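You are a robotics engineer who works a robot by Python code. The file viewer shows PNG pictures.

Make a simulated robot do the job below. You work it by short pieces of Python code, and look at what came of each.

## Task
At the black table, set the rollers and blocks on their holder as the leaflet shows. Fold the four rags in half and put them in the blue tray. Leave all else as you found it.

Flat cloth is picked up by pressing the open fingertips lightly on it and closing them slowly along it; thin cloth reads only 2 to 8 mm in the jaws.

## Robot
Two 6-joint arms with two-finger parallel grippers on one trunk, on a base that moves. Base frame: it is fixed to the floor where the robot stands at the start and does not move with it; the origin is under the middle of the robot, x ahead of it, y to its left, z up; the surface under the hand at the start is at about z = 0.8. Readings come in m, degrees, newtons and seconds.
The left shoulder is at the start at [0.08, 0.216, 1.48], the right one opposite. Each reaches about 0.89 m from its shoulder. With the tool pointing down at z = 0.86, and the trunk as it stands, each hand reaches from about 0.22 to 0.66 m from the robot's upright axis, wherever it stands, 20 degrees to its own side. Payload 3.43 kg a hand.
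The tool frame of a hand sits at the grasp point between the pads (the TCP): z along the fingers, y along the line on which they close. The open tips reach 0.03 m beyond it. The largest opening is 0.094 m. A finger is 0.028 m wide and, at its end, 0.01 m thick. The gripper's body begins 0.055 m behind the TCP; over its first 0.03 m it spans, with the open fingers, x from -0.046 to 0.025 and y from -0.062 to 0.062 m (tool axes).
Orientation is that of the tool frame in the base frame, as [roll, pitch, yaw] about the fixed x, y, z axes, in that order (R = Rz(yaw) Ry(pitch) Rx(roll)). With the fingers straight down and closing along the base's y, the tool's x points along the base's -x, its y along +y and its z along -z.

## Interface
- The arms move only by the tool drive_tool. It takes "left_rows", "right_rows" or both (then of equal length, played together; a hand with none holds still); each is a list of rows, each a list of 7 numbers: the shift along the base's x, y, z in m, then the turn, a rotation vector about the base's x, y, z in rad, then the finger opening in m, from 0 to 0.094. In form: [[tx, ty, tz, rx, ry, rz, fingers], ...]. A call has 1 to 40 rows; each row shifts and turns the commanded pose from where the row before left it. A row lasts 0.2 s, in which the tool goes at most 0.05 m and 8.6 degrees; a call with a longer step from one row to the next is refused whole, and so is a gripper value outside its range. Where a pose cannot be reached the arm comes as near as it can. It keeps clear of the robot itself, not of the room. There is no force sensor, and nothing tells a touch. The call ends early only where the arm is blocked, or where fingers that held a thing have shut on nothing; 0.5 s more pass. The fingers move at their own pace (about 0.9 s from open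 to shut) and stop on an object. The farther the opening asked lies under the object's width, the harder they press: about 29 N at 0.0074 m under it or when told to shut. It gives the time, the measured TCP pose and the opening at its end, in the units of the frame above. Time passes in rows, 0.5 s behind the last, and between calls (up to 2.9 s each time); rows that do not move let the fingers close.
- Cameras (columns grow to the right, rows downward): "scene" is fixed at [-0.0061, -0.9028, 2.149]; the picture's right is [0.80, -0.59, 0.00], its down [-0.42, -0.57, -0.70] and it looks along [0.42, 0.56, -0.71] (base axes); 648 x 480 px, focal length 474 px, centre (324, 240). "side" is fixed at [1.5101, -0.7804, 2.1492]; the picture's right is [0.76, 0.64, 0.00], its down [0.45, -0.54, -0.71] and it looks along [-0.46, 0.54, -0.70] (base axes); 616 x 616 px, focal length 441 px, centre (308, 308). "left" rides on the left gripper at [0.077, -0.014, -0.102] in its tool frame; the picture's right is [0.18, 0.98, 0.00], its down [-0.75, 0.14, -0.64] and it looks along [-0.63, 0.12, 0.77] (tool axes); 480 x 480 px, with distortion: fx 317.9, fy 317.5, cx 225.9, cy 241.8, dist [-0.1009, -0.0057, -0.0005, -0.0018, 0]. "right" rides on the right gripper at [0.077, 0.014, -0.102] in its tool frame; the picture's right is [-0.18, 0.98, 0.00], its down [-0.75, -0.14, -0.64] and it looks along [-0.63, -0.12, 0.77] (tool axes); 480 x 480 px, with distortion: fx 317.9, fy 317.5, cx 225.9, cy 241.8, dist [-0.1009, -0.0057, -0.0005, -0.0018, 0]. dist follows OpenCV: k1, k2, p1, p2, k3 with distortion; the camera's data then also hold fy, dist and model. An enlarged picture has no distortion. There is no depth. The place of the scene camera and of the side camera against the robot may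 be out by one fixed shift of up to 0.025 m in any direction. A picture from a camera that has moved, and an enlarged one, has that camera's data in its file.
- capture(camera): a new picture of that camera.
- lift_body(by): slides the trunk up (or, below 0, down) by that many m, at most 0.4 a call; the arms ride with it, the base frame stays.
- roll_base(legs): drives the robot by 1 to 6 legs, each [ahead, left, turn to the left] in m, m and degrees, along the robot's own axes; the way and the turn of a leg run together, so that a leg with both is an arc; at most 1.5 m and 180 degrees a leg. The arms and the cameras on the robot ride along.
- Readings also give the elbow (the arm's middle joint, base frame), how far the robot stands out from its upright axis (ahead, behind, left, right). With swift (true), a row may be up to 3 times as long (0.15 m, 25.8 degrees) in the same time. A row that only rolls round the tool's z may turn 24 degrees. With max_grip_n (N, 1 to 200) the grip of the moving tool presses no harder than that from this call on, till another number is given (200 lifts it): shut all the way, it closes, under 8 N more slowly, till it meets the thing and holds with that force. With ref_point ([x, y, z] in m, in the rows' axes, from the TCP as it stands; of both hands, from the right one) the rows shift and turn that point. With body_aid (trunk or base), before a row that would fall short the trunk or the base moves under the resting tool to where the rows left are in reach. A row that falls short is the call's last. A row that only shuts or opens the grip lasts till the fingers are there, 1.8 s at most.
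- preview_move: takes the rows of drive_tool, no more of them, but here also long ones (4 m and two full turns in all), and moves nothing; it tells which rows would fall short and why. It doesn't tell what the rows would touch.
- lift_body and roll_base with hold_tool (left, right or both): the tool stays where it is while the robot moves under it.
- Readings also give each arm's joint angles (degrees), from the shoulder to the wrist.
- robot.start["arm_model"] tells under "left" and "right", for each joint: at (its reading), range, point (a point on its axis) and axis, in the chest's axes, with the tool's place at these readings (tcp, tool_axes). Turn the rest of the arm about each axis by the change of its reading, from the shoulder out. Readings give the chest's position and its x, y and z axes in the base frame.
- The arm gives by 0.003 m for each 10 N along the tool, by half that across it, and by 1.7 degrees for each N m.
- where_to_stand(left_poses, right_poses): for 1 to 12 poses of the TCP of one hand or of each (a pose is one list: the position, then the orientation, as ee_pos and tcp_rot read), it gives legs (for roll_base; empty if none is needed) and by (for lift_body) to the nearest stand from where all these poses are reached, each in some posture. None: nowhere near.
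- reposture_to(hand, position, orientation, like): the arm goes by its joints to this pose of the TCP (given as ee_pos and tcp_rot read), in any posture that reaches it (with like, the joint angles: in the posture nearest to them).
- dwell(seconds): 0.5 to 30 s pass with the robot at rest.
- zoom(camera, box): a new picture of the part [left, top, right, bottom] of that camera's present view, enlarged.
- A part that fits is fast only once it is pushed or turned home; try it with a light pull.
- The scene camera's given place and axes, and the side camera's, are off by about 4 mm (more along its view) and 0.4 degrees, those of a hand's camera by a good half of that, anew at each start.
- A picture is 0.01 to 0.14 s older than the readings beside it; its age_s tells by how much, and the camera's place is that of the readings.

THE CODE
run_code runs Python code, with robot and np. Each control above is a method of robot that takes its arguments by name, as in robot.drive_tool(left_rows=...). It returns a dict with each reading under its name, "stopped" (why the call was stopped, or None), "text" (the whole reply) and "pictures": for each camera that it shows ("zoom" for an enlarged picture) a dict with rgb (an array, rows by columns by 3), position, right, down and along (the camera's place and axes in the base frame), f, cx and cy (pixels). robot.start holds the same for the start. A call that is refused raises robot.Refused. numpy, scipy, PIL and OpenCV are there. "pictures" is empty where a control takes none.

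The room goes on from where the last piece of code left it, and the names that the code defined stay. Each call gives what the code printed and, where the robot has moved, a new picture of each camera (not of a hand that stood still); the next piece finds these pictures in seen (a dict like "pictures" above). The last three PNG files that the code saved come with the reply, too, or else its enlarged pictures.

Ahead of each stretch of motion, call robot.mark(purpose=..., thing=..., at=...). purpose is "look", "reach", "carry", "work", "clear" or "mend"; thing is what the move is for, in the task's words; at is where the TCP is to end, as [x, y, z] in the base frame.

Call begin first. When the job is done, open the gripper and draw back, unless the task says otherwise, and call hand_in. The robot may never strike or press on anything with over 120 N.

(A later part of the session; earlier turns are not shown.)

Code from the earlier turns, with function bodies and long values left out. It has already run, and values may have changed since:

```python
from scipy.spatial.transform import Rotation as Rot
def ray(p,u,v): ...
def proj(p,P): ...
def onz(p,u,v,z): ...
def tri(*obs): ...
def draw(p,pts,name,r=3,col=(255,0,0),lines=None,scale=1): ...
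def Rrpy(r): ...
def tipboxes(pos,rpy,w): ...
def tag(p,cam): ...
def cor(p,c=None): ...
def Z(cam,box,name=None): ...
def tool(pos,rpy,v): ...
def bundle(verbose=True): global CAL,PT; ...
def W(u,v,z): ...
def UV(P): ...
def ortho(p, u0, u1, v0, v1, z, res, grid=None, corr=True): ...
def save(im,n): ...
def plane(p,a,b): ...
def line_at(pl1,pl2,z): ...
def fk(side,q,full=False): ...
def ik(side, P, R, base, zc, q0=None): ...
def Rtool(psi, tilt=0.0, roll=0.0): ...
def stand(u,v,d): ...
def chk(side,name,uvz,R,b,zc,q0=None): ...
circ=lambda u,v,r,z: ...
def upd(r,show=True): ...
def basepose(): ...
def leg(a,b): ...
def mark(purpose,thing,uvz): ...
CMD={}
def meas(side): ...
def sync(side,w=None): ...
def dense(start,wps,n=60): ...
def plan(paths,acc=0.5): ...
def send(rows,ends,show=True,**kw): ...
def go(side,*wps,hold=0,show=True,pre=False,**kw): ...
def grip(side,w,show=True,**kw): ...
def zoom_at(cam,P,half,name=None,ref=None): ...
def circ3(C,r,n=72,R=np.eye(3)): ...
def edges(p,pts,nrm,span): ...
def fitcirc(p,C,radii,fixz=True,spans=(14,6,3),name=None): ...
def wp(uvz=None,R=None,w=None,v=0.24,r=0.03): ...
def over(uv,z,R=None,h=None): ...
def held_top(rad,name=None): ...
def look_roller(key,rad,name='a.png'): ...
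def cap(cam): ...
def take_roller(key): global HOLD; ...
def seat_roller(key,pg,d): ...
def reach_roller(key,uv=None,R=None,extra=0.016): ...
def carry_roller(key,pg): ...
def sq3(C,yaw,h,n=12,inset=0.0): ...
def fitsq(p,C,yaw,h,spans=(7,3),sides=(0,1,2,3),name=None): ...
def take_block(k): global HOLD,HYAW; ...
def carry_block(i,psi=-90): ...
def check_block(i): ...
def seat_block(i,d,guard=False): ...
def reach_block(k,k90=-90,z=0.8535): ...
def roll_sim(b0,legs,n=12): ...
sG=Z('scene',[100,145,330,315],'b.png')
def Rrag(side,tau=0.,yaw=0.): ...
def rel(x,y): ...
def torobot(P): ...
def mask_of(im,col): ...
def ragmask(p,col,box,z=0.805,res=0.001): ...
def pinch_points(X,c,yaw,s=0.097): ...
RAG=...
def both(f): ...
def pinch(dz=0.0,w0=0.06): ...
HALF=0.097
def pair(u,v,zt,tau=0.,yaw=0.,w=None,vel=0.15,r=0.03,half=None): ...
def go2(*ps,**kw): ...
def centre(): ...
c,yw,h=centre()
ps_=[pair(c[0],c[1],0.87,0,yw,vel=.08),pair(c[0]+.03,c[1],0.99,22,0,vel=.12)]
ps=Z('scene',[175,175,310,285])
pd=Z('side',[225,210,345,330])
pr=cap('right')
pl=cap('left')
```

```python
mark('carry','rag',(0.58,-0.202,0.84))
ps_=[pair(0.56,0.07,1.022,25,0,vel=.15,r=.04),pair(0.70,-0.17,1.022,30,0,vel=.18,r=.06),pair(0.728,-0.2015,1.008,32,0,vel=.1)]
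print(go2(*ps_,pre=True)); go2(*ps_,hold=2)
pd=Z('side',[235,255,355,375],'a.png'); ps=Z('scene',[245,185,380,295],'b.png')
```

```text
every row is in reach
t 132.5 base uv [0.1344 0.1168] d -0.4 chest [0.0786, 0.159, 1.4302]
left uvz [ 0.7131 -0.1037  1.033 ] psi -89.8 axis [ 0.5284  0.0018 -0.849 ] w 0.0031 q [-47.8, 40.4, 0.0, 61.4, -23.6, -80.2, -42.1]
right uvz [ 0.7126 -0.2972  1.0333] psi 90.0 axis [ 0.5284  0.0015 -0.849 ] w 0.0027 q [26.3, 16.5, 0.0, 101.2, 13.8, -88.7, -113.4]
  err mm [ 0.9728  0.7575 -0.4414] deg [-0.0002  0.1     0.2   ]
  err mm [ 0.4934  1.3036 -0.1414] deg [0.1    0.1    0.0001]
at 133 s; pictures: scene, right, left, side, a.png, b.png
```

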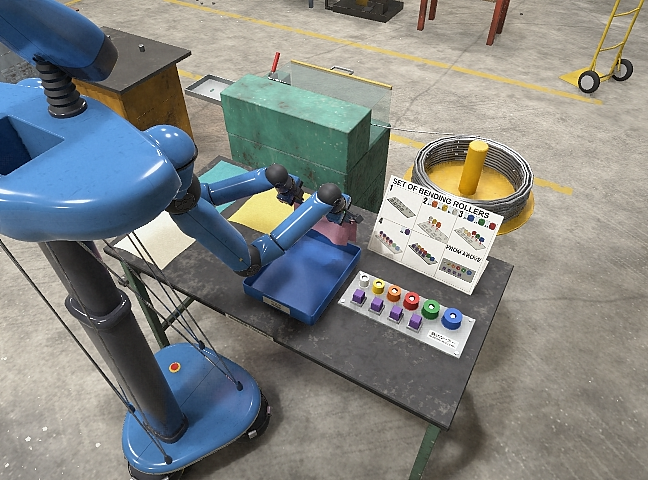

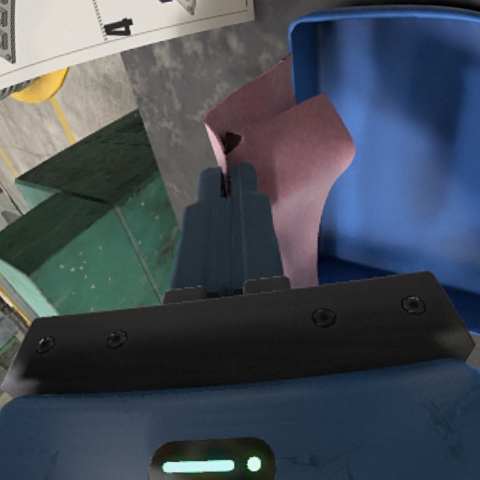

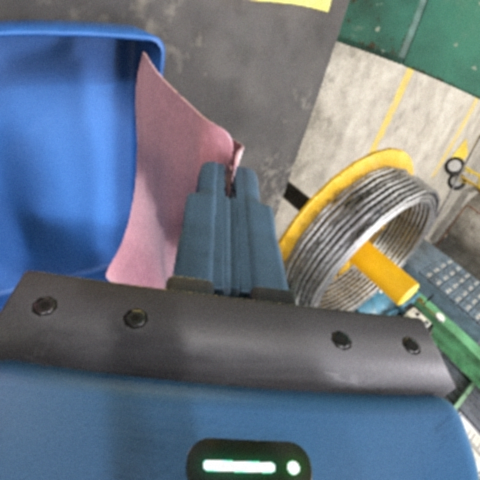

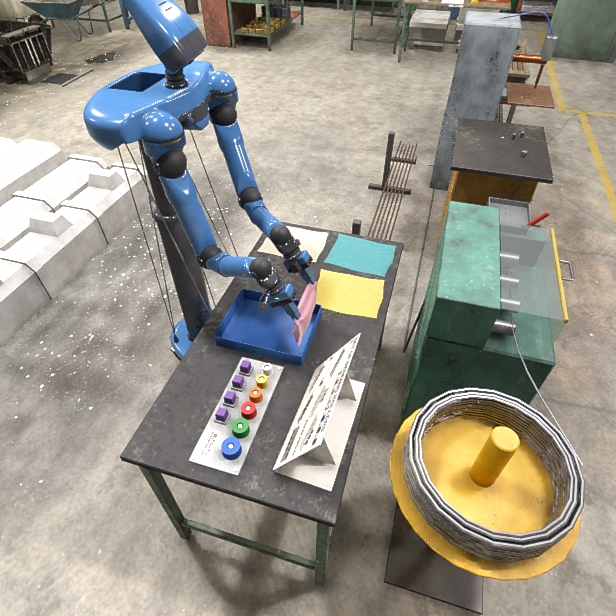

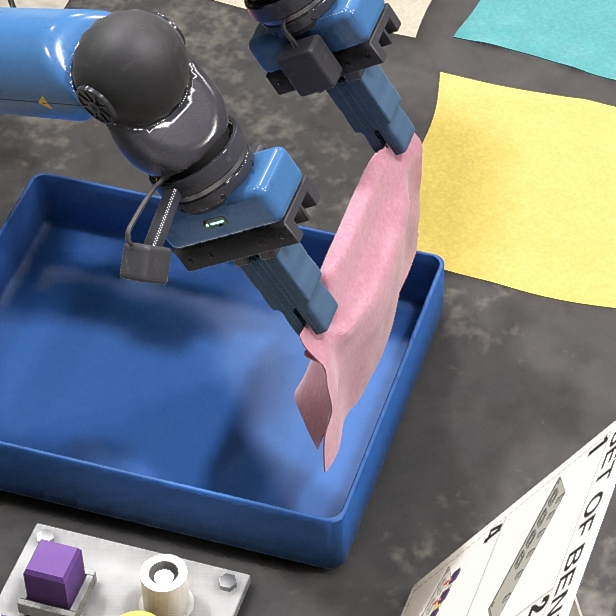

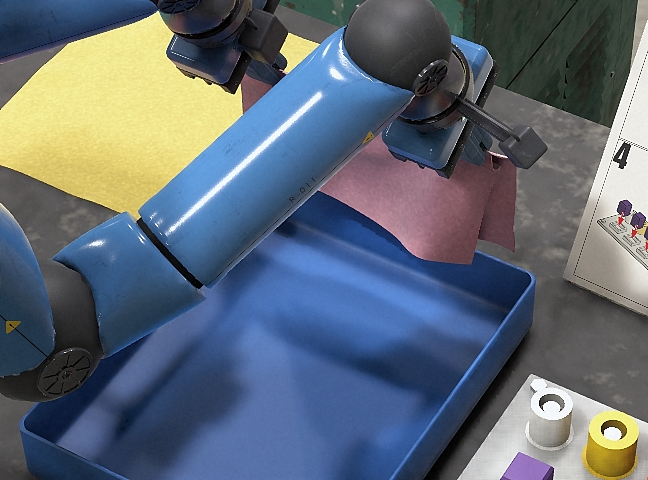

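```python
V0=-0.2025
ps_=[pair(0.727,V0,0.948,35,vel=.08,r=.015),pair(0.683,V0,0.91,37,vel=.08),pair(0.63,V0,0.853,40,vel=.08),pair(0.594,V0,0.818,42,vel=.06)]
print(go2(*ps_,pre=True)); go2(*ps_)
pd=Z('side',[225,270,335,380],'a.png'); ps=Z('scene',[245,205,380,315],'b.png')
```

```text
left hand would fall short: row 13, 14, 15, 16, 17, 18 (row 13: the arm would meet the robot's body; short by 0.015 m and 1.0 degrees; no clear posture reaches the last pose from here; it does with the base 0.0 m ahead and -0.1 to the left; it does with the tool turned by [-20.0, -9.0, -20.0] degrees about the base axes; with body_aid the robot looks for a place from which the rows are in reach)
t 136.5 base uv [0.1345 0.1167] d -0.4 chest [0.0785, 0.1589, 1.4302]
left uvz [ 0.6242 -0.1052  0.8896] psi -90.1 axis [ 0.632   0.0002 -0.7749] w 0.0031 q [-57.0, 28.8, 0.0, 53.0, -36.5, -63.4, -21.3]
right uvz [ 0.614  -0.2984  0.8791] psi 90.1 axis [ 0.6361  0.0025 -0.7716] w 0.0025 q [35.9, -3.3, 0.0, 94.8, 25.8, -60.5, -132.8]
  err mm [50.285   0.2685 49.3057] deg [ 0.1024  2.7999 -0.0975]
  err mm [40.1166  1.1019 38.8057] deg [0.0978 2.5001 0.1022]
at 137 s; pictures: scene, right, left, side, a.png, b.png
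```

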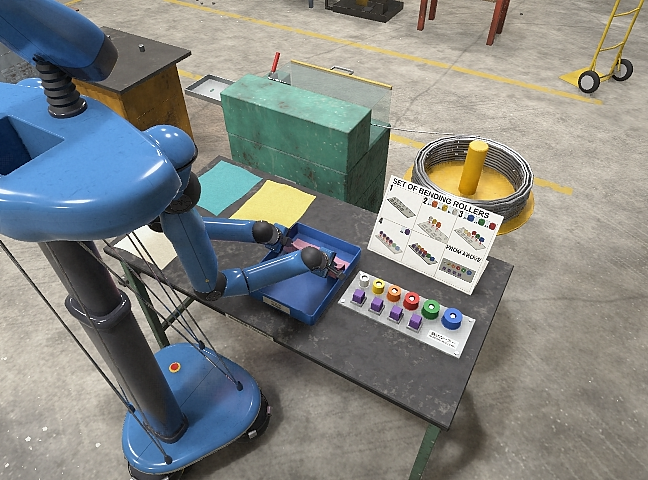

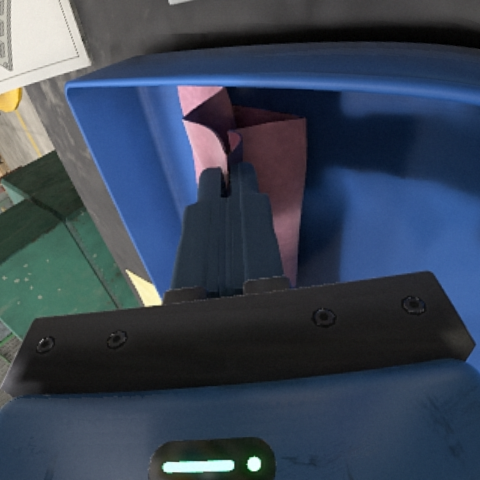

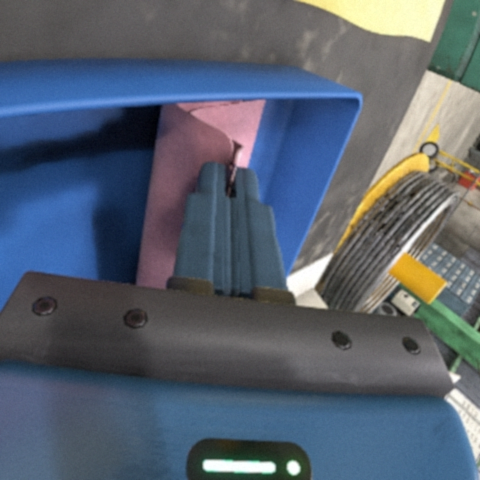

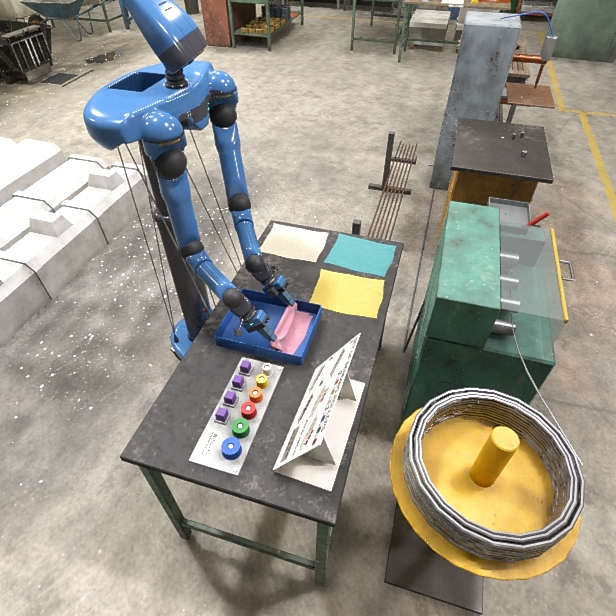

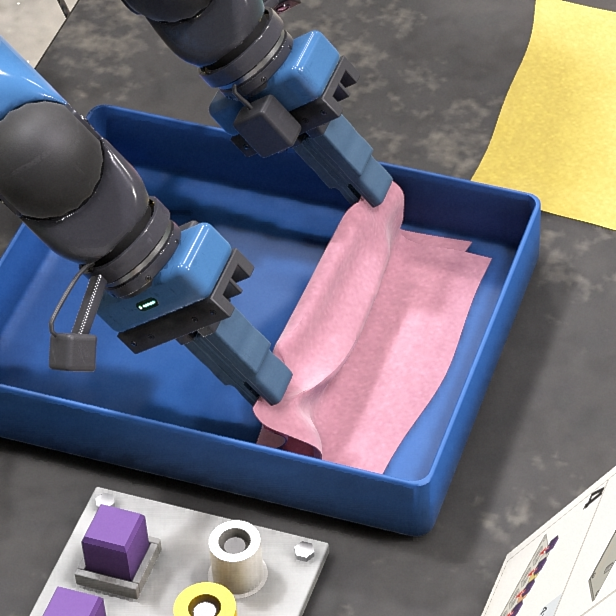

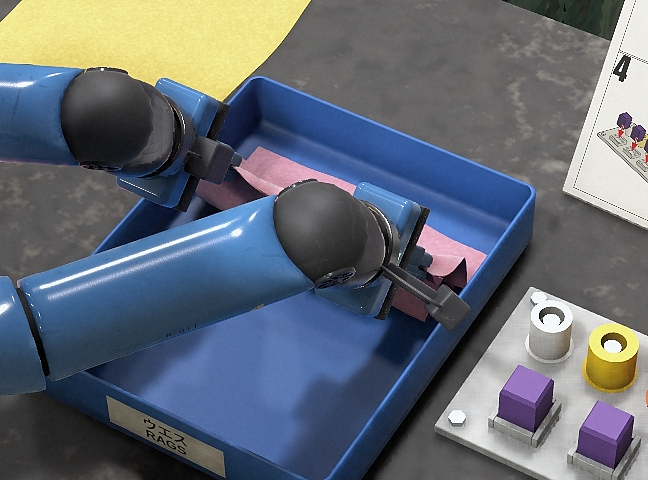

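```python
mark('carry','rag',(0.574,-0.2025,0.84))
upd(robot.roll_base(legs=[leg(basepose(),stand(0.128,-0.06,0))],hold_tool='both')); sync('left'); sync('right')
print(centre())
def go2s(*ps,**kw):
    t=go2(*ps,pre=True); assert t.startswith('every row'),t
    return go2(*ps,**kw)
print(go2(pair(0.625,V0,0.850,40,vel=.07),pair(0.594,V0,0.818,42,vel=.06),pre=True))
```

```text
t 140.7 base uv [ 0.129  -0.0564] d -0.5 chest [0.1393, -0.0009, 1.4302]
left uvz [ 0.623  -0.1049  0.8896] psi -90.3 axis [ 0.6307 -0.0047 -0.776 ] w 0.0031 q [-42.3, 5.1, 0.0, 87.4, -28.0, -64.3, -41.7]
right uvz [ 0.6117 -0.2983  0.8785] psi 89.6 axis [ 0.6414 -0.0031 -0.7672] w 0.0025 q [4.8, -12.5, 0.0, 103.4, 4.1, -51.1, -96.2]
(array([ 0.6364, -0.2018,  0.8609]), np.float64(-3.268025810775159), np.float64(0.0968396158168111))
every row is in reach
at 141 s; pictures: scene, side
```

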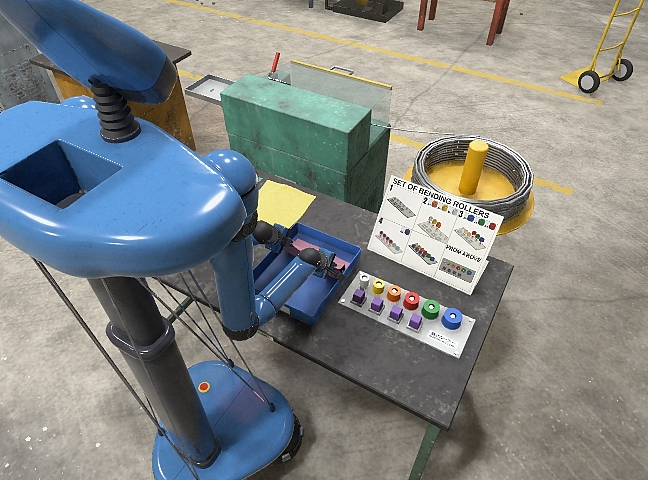

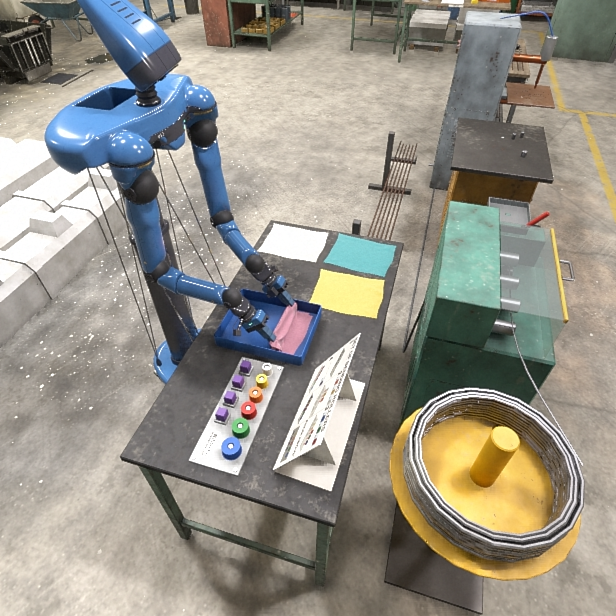

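```python
go2s(pair(0.618,V0,0.848,40,vel=.07),pair(0.590,V0,0.819,42,vel=.06))
pd=Z('side',[225,270,335,380],'a.png'); ps=Z('scene',[260,215,368,305],'b.png')
```

```text
t 142.6 base uv [ 0.129  -0.0564] d -0.5 chest [0.1387, -0.0019, 1.4302]
left uvz [ 0.5694 -0.1064  0.8417] psi -90.3 axis [ 0.6691 -0.0048 -0.7431] w 0.0031 q [-49.2, -0.3, 0.0, 83.7, -36.4, -58.6, -28.2]
right uvz [ 0.5694 -0.2997  0.8412] psi 90.1 axis [ 0.6652  0.0012 -0.7466] w 0.0025 q [6.3, -18.5, 0.0, 100.6, 6.9, -40.7, -100.4]
  err mm [-0.516  -0.8744  0.4057] deg [-0.1     0.0003 -0.3   ]
  err mm [-0.5088 -0.2127 -0.0943] deg [-0.0003  0.3     0.1   ]
at 143 s; pictures: scene, right, left, side, a.png, b.png
```

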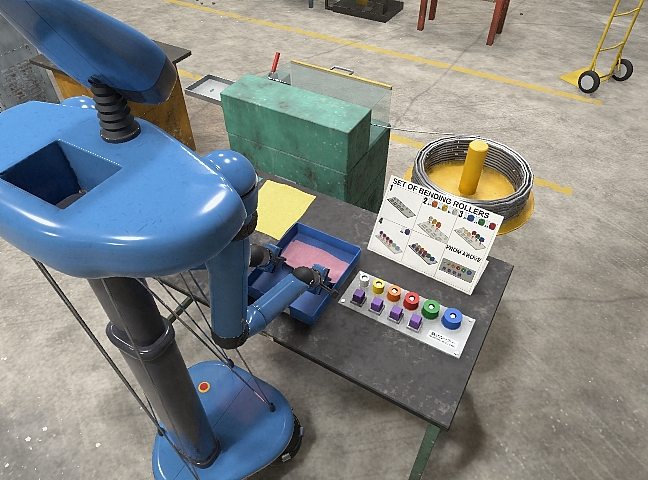

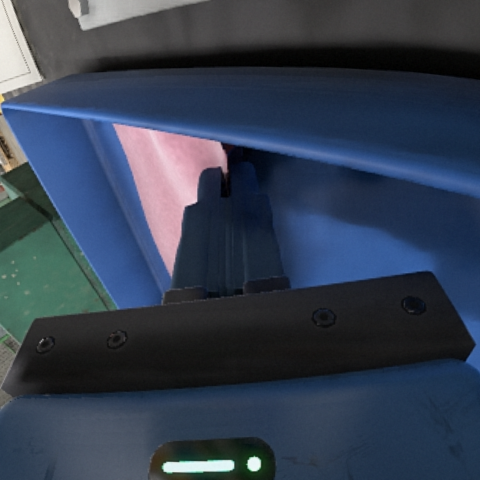

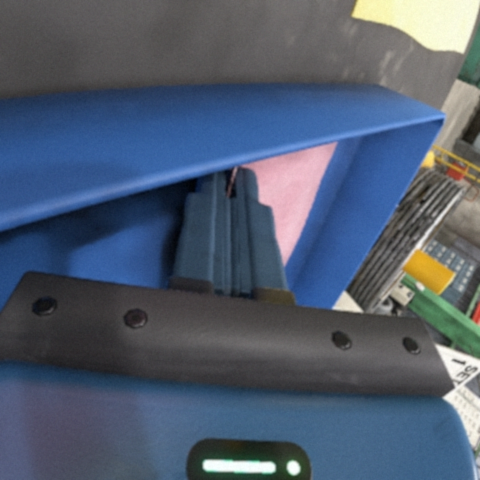

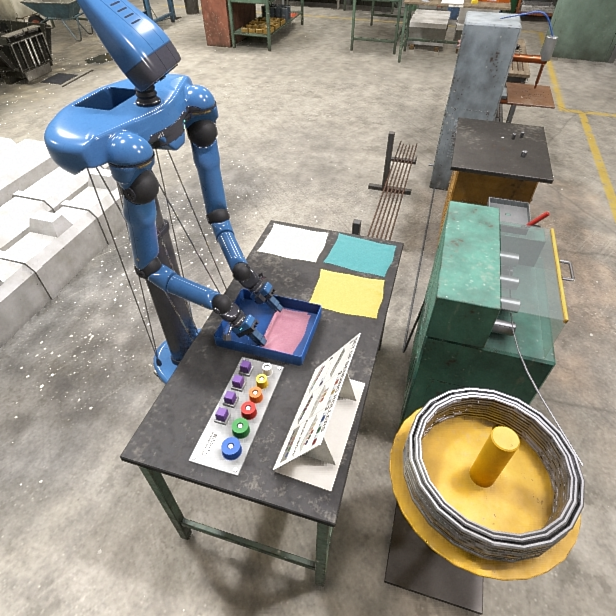

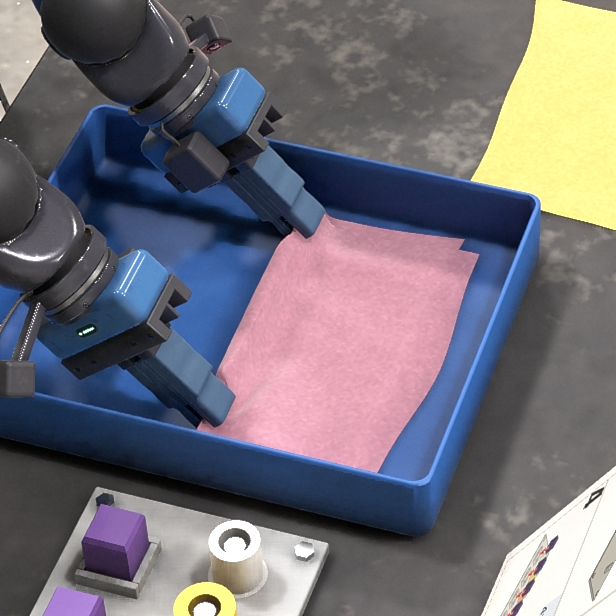

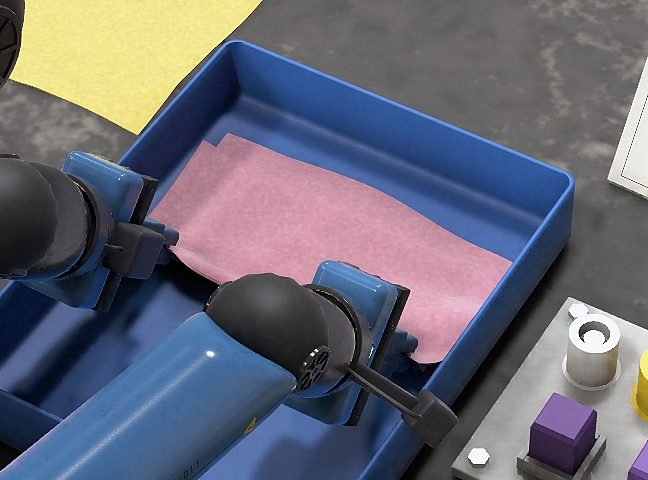

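```python
def release(u,v,z,tau,sg=1):
    # sg=1: the rag lies beyond the fingers (+u); -1: on the near side
    go2s(pair(u+sg*0.003,v,z+0.006,tau,w=0.02,vel=.02),hold=1,show=False)
mark('clear','rag',(0.52,-0.2,0.94))
release(0.590,V0,0.819,42)
go2s(pair(0.556,V0,0.850,42,w=0.02,vel=.07,r=.015),pair(0.53,V0+0.01,0.895,20,w=0.03,vel=.15,r=.03),pair(0.49,-0.12,0.912,0,w=0.06,vel=.2))
pd=Z('side',[225,270,335,380],'a.png'); ps=Z('scene',[260,215,368,305],'b.png')
```

```text
t 146.1 base uv [ 0.129  -0.0564] d -0.5 chest [0.1392, -0.0018, 1.4302]
left uvz [ 0.4896 -0.0236  0.9421] psi -90.1 axis [ 0.0017 -0.0017 -1.    ] w 0.0603 q [-32.4, -1.9, 0.0, 113.1, 0.0, -111.1, -57.3]
right uvz [ 0.4899 -0.2181  0.9426] psi 89.9 axis [ 0.0035 -0.     -1.    ] w 0.0598 q [-11.4, -9.0, 0.0, 120.4, -0.1, -111.2, -78.9]
  err mm [-0.3968 -0.5849  0.1   ] deg [-0.1001 -0.0999 -0.0999]
  err mm [-0.1465 -1.1194  0.6   ] deg [-0.0002 -0.2    -0.1   ]
at 146 s; pictures: scene, right, left, side, a.png, b.png
```

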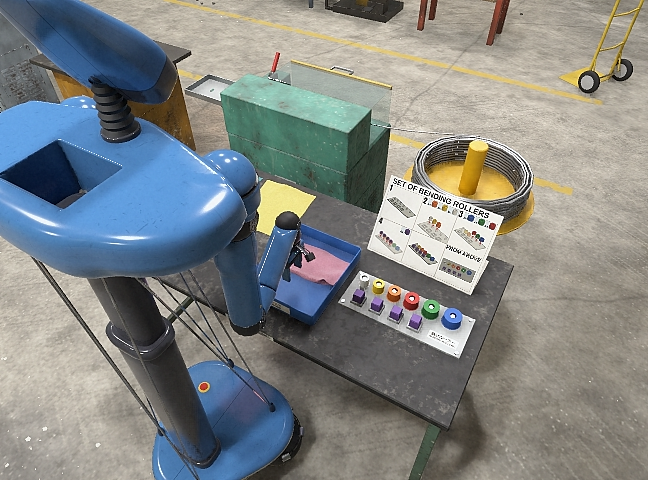

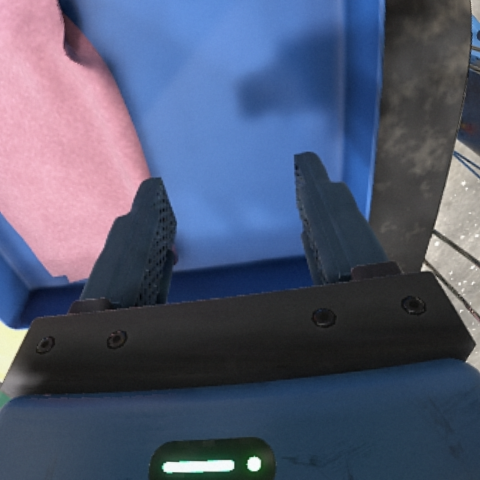

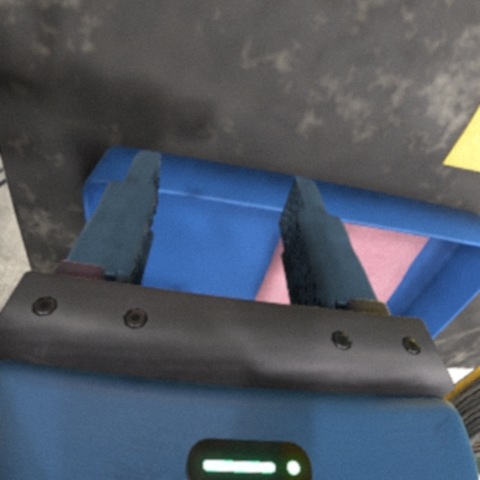

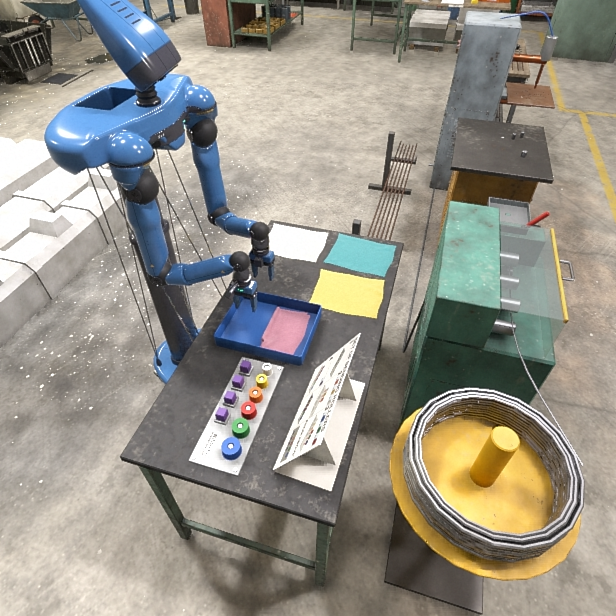

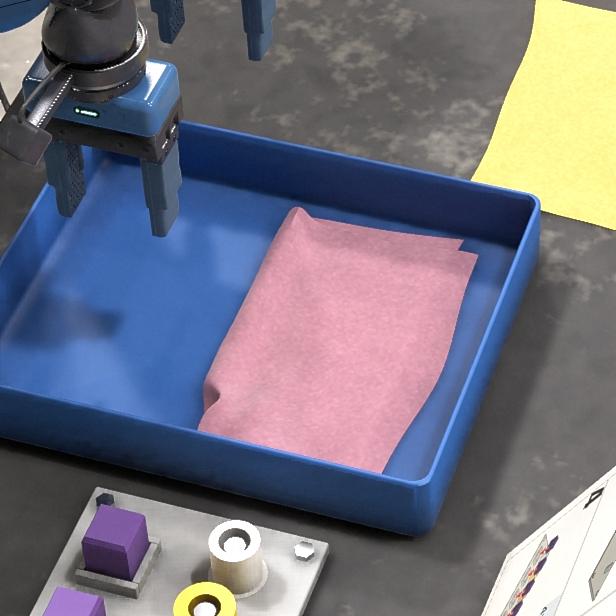

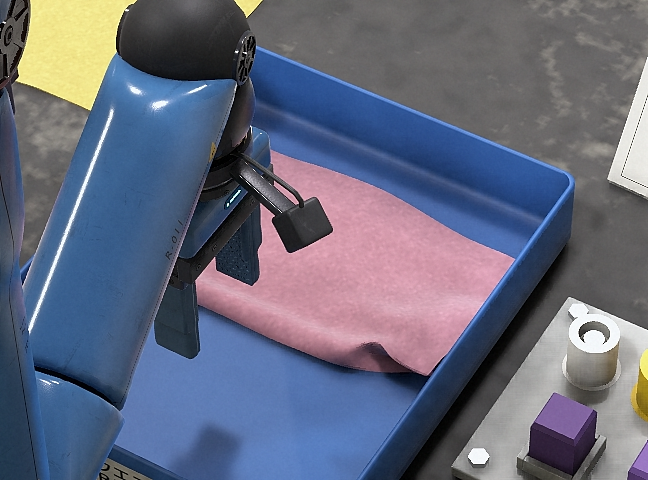

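```python
pr=cap('right')
save(np.hstack([ortho(p,0.54,0.76,-0.36,-0.05,0.81,0.0006,0.02) for p in (pd,ps)]),'a.png')
a=Z('right',[0,0,200,200],'b.png')
def pre_at(b,dz,*ps):
    # preview as if the base stood at b and the trunk dz higher: long rows, targets mapped into the present stand
    b0=basepose(); Rz=Rot.from_euler('z',b0[2]-b[2],degrees=True).as_matrix(); rows={}
    for s in ('left','right'):
        p,R,w=CMD[s]; rows[s+'_rows']=[]
        for k in ps:
            P=Rz@(k[s]['p']-[b[0],b[1],dz])+[b0[0],b0[1],0]; R2=Rz@k[s]['R']
            rows[s+'_rows'].append([*(P-p),*Rot.from_matrix(R2@R.T).as_rotvec(),w]); p,R=P,R2
    return robot.preview_move(**rows)['text']
for b in [(0.13,0.17,0),(0.135,0.17,9),(0.12,0.19,5)]:
    print('white',b,pre_at(stand(*b),0,pair(.488,.3915,.88),pair(.488,.3915,.80),pair(.488,.3915,.87),pair(.53,.36,1.01,22)))
for b,dz in [((0.135,0.10,0),-0.18),((0.13,0.05,3),-0.2)]:
    print('yellow',b,pre_at(stand(*b),dz,pair(.8315,.1016,.84,0,1.8),pair(.8315,.1016,.80,0,1.8)))
for b,dz in [((0.145,0.17,9),-0.26),((0.14,0.18,8),-0.28)]:
    print('teal',b,pre_at(stand(*b),dz,pair(.8325,.391,.84,0,-3.9),pair(.8325,.391,.80,0,-3.9)))
k=pair(.8325,.391,.80,0,-3.9)
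ws=robot.where_to_stand(**{s+'_poses':[[*k[s]['p'],*Rot.from_matrix(k[s]['R']).as_euler('xyz',degrees=True)]] for s in k}); print(ws['text'])
```

```text
white (0.13, 0.17, 0) every row is in reach
white (0.135, 0.17, 9) every row is in reach
white (0.12, 0.19, 5) every row is in reach
yellow (0.135, 0.1, 0) every row is in reach
yellow (0.13, 0.05, 3) right hand would fall short: row 1 (row 1: joint 5 at its end (1 is at the shoulder); short by 0.277 m and 1.0 degrees; another posture of the arm reaches the last pose; with body_aid the robot looks for a place from which the rows are in reach)
teal (0.145, 0.17, 9) left hand would fall short: row 1 (row 1: joint 5 at its end (1 is at the shoulder); short by 0.379 m and 12.0 degrees; another posture of the arm reaches the last pose; with body_aid the robot looks for a place from which the rows are in reach)
right hand would fall short: row 1 (row 1: joint 5 at its end (1 is at the shoulder); short by 0.362 m and 12.0 degrees; another posture of the arm reaches the last pose; with body_aid the robot looks for a place from which the rows are in reach)
teal (0.14, 0.18, 8) left hand would fall short: row 1, 2 (row 1: joint 5 at its end (1 is at the shoulder); short by 0.391 m and 11.0 degrees; another posture of the arm reaches the last pose; with body_aid the robot looks for a place from which the rows are in reach)
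right hand would fall short: row 1, 2 (row 1: joint 5 at its end (1 is at the shoulder); short by 0.376 m and 11.0 degrees; another posture of the arm reaches the last pose; with body_aid the robot looks for a place from which the rows are in reach)
legs: None
by: None
at 146 s; pictures: scene, side, a.png, b.png
```

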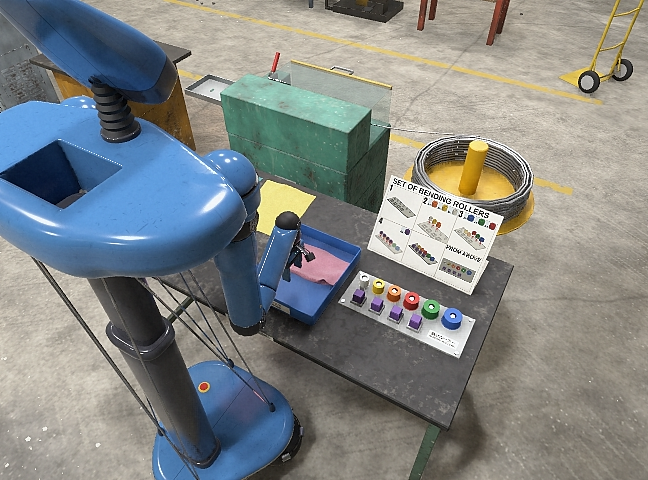

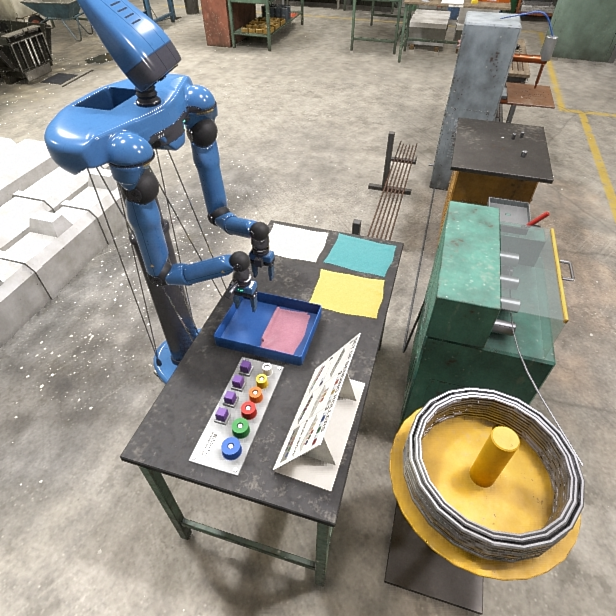

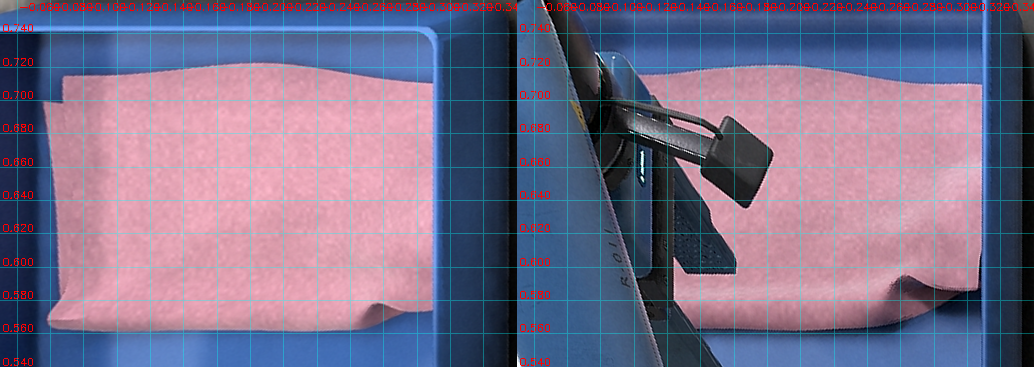

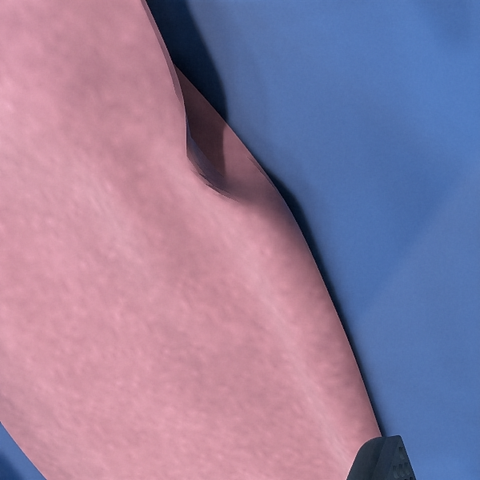

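```python
def grasp_line(X,c,yaw):
    a=np.radians(yaw); e1=np.array([np.cos(a),np.sin(a)]); e2=np.array([-np.sin(a),np.cos(a)]); x=(X-c)@e1; y=(X-c)@e2
    sel=abs(x)<.02; yl,yr=np.percentile(y[sel],[99.8,0.2]); yc=(yl+yr)/2; P=[]
    for t in (yc+HALF,yc-HALF):
        s=abs(y-t)<.008; P.append(c+np.mean(np.percentile(x[s],[99.8,0.2]))*e1+t*e2)
    d=P[0]-P[1]; print('width',yl-yr,'points',P); return (P[0]+P[1])/2,np.degrees(np.arctan2(-d[0],d[1]))
HALF=0.102
c,yw=RAG['white']; X=ragmask(sG,'white',(c[0]-.175,c[0]+.175,c[1]-.145,c[1]+.145),0.8055); gc,gy=grasp_line(X,np.array(c),yw); print(gc,gy)
mark('reach','rag',(gc[0],gc[1],0.83))
upd(robot.roll_base(legs=[leg(basepose(),stand(0.122,0.175,3))]),show=False); sync('left'); sync('right')
go2s(pair(gc[0],gc[1]-0.015,0.895,0,gy,w=0.052,vel=.22,r=.04),pair(gc[0],gc[1],0.84,0,gy,vel=.15))
pl=cap('left'); pr=cap('right')
save(np.hstack([ortho(p,0.31,0.66,0.24,0.55,0.804,0.0008,0.02) for p in (pr,pl)]),'a.png')
```

```text
width 0.2520470561412299 points [array([0.488 , 0.4896]), array([0.488 , 0.2855])]
[0.488  0.3875] 0.001970420695564028
t 150.7 base uv [0.1207 0.1705] d 3.2 chest [0.0431, 0.2066, 1.4302]
left uvz [0.4879 0.4883 0.8699] psi -90.1 axis [-0.0035  0.0035 -1.    ] w 0.0513 q [14.6, -6.8, 0.0, 105.1, -0.3, -98.4, -107.9]
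right uvz [0.4877 0.2842 0.8697] psi 90.1 axis [-0.0017 -0.0017 -1.    ] w 0.0509 q [-46.5, 10.8, 0.0, 84.7, 0.0, -95.6, -40.4]
  err mm [-0.1351 -1.285  -0.1   ] deg [ 0.2002  0.1998 -0.1016]
  err mm [-0.3226 -1.3371 -0.3   ] deg [-0.1001  0.0999  0.0979]
at 151 s; pictures: scene, right, left, side, a.png
```

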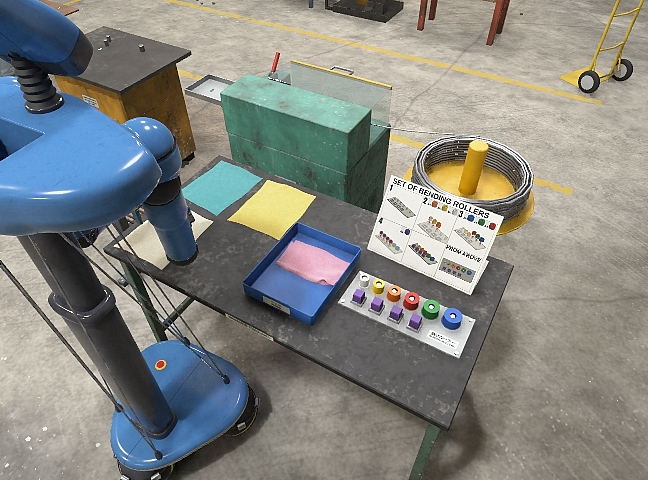

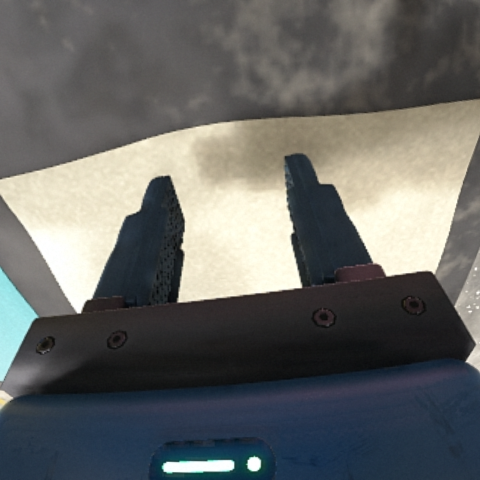

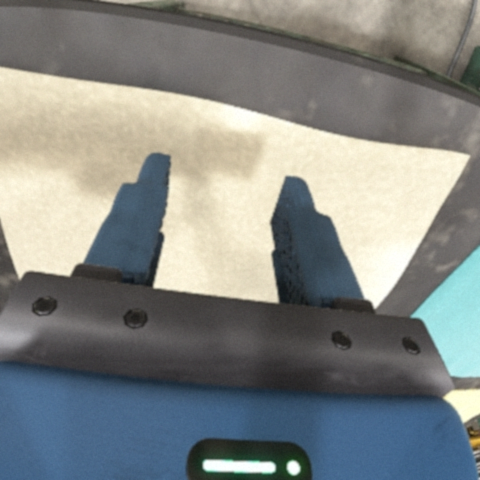

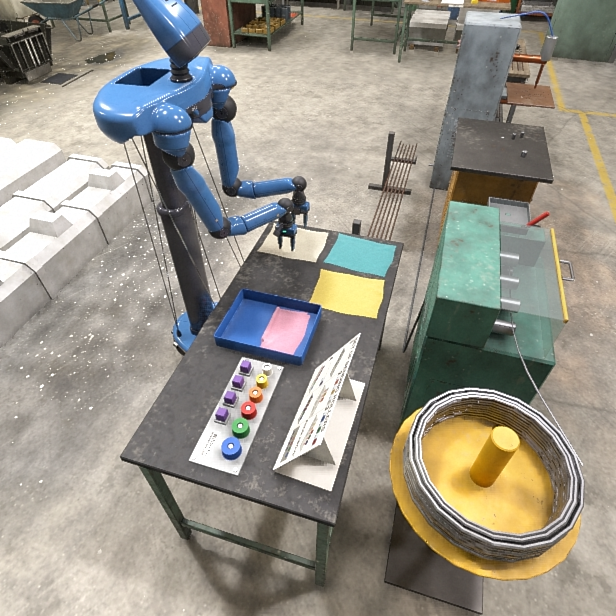

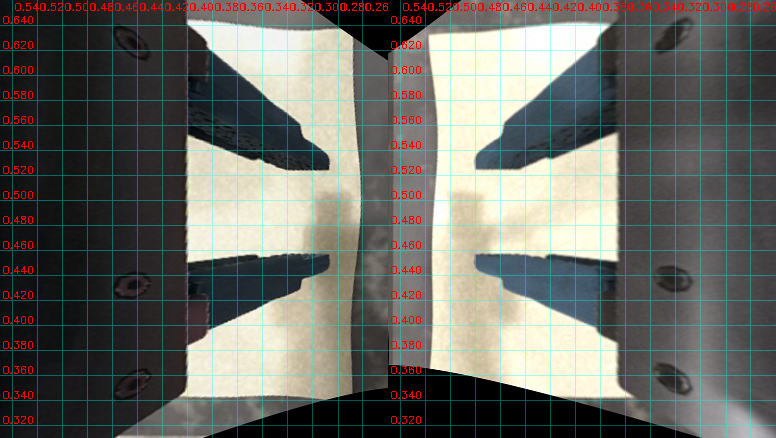

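```python
pk=Z('scene',[265,220,365,300],'c.png')
sync('left'); sync('right')
go2s(pair(0.4888,gc[1],0.81,0,gy,vel=.1,r=.002),pair(0.4888,gc[1],0.7997,0,gy,vel=.03))
mark('work','rag',(0.4888,gc[1],0.83))
r=pinch(0,0.052)
pd=Z('side',[245,205,345,305],'a.png')
save(np.hstack([ortho(p,0.31,0.66,0.24,0.55,0.804,0.0008,0.02) for p in (pd,cap('right'),cap('left'))]),'b.png')
```

```text
t 151.7 base uv [0.1207 0.1705] d 3.2 chest [0.0424, 0.2052, 1.4304]
left uvz [0.4887 0.4901 0.8316] psi -90.1 axis [ 0.0035 -0.0018 -1.    ] w 0.0513 q [15.2, -6.4, 0.0, 97.6, 0.2, -91.2, -108.4]
right uvz [0.4892 0.285  0.8319] psi 90.0 axis [-0. -0. -1.] w 0.0509 q [-46.4, 11.7, 0.0, 76.5, 0.0, -88.3, -40.5]
  err mm [-0.1414  0.5491  1.9   ] deg [-0.1002 -0.1999 -0.1018]
  err mm [ 0.4007 -0.5836  2.2   ] deg [-0.     0.    -0.002]
t 155.9 base uv [0.1207 0.1705] d 3.2 chest [0.0424, 0.2055, 1.4302]
left uvz [0.4889 0.4898 0.8316] psi -90.0 axis [ 0.0017 -0.     -1.    ] w 0.0023 q [15.1, -6.4, 0.0, 97.7, 0.1, -91.2, -108.2]
right uvz [0.4886 0.2858 0.8318] psi 89.8 axis [ 0.0035  0.0017 -1.    ] w 0.0025 q [-46.6, 11.6, 0.0, 76.7, -0.1, -88.2, -40.1]
  err mm [0.054 0.246 1.98 ] deg [ 0.    -0.1   -0.002]
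  err mm [-0.2253  0.2338  2.18  ] deg [ 0.0997 -0.2002 -0.2021]
at 156 s; pictures: scene, right, left, side, c.png, a.png, b.png
```

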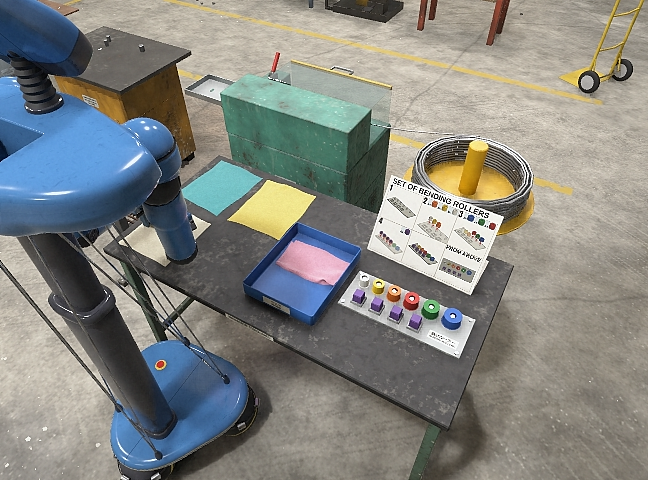

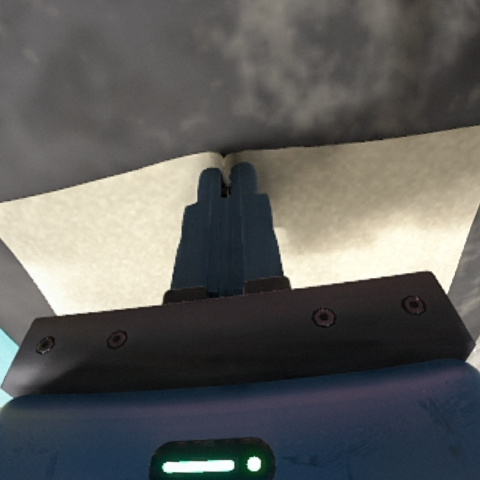

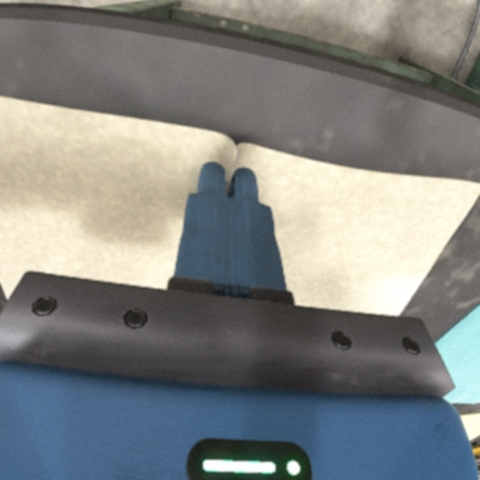

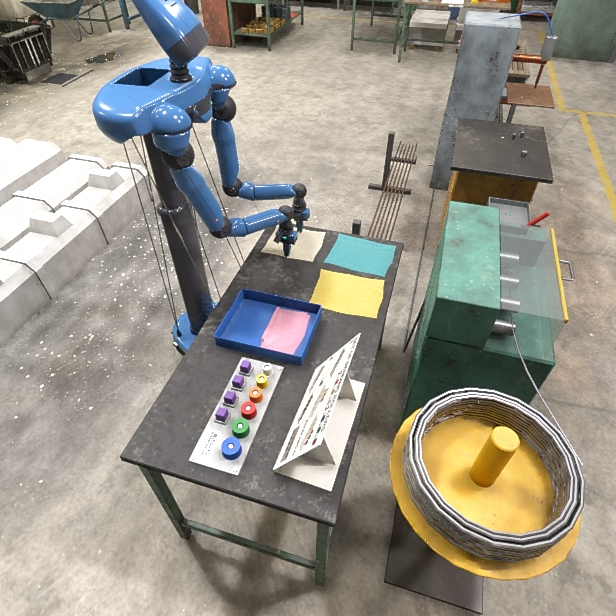

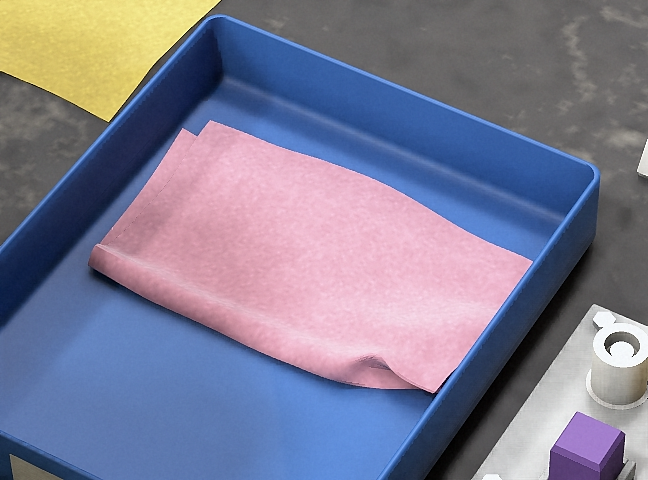

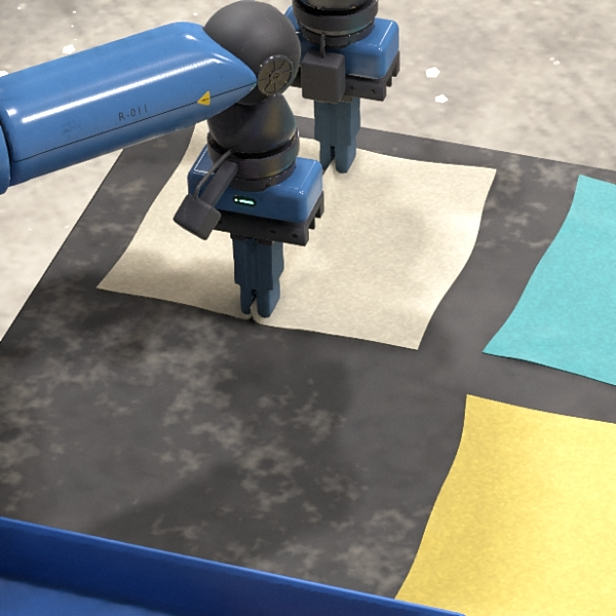

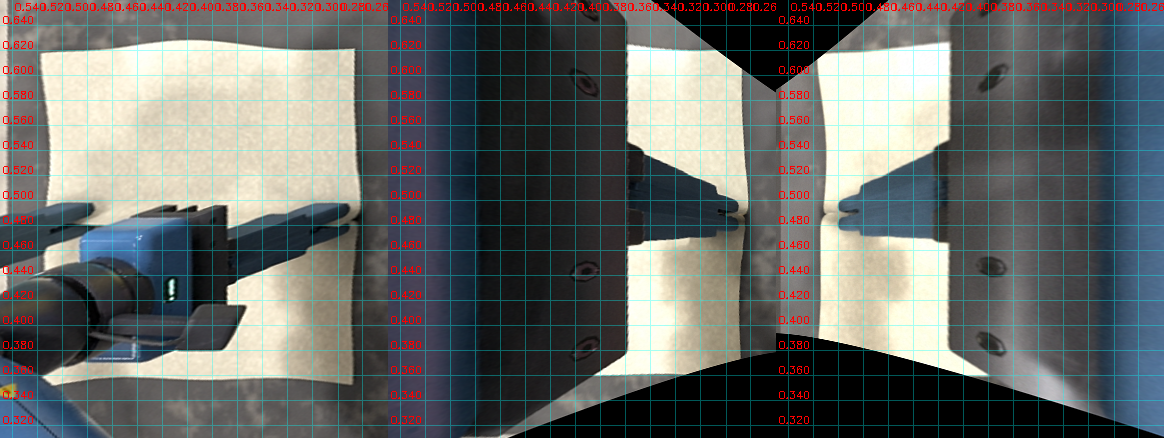

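```python
mark('work','rag',(0.52,0.36,1.03))
c,yw,h=centre()
ps_=[pair(c[0],c[1],0.88,0,yw,vel=.09),pair(c[0]+.02,c[1]-.01,0.985,18,yw,vel=.14,r=.04),pair(0.56,0.28,1.025,26,2,vel=.18,r=.06),pair(0.62,0.10,1.025,30,3,vel=.2)]
go2s(*ps_,show=False)
mark('carry','rag',(0.57,-0.205,0.845))
upd(robot.roll_base(legs=[leg(basepose(),stand(0.125,-0.075,0))])); sync('left'); sync('right'); print(centre())
pd=Z('side',[235,255,355,375],'a.png'); ps=Z('scene',[245,185,380,295],'b.png')
```

```text
t 162.8 base uv [ 0.1256 -0.0762] d -0.3 chest [0.1459, -0.0227, 1.4302]
left uvz [ 0.6032 -0.0773  1.051 ] psi -90.5 axis [ 0.5015 -0.0044 -0.8652] w 0.0023 q [-35.6, 7.4, 0.0, 117.9, -17.1, -99.5, -61.3]
right uvz [ 0.6024 -0.2817  1.0506] psi 89.8 axis [ 0.5015  0.0043 -0.8651] w 0.0025 q [-2.6, -2.6, 0.0, 129.7, -1.0, -96.9, -87.7]
(array([ 0.6179, -0.1795,  1.0248]), np.float64(-0.2093251486148116), np.float64(0.10204624645397142))
at 163 s; pictures: scene, right, left, side, a.png, b.png
```

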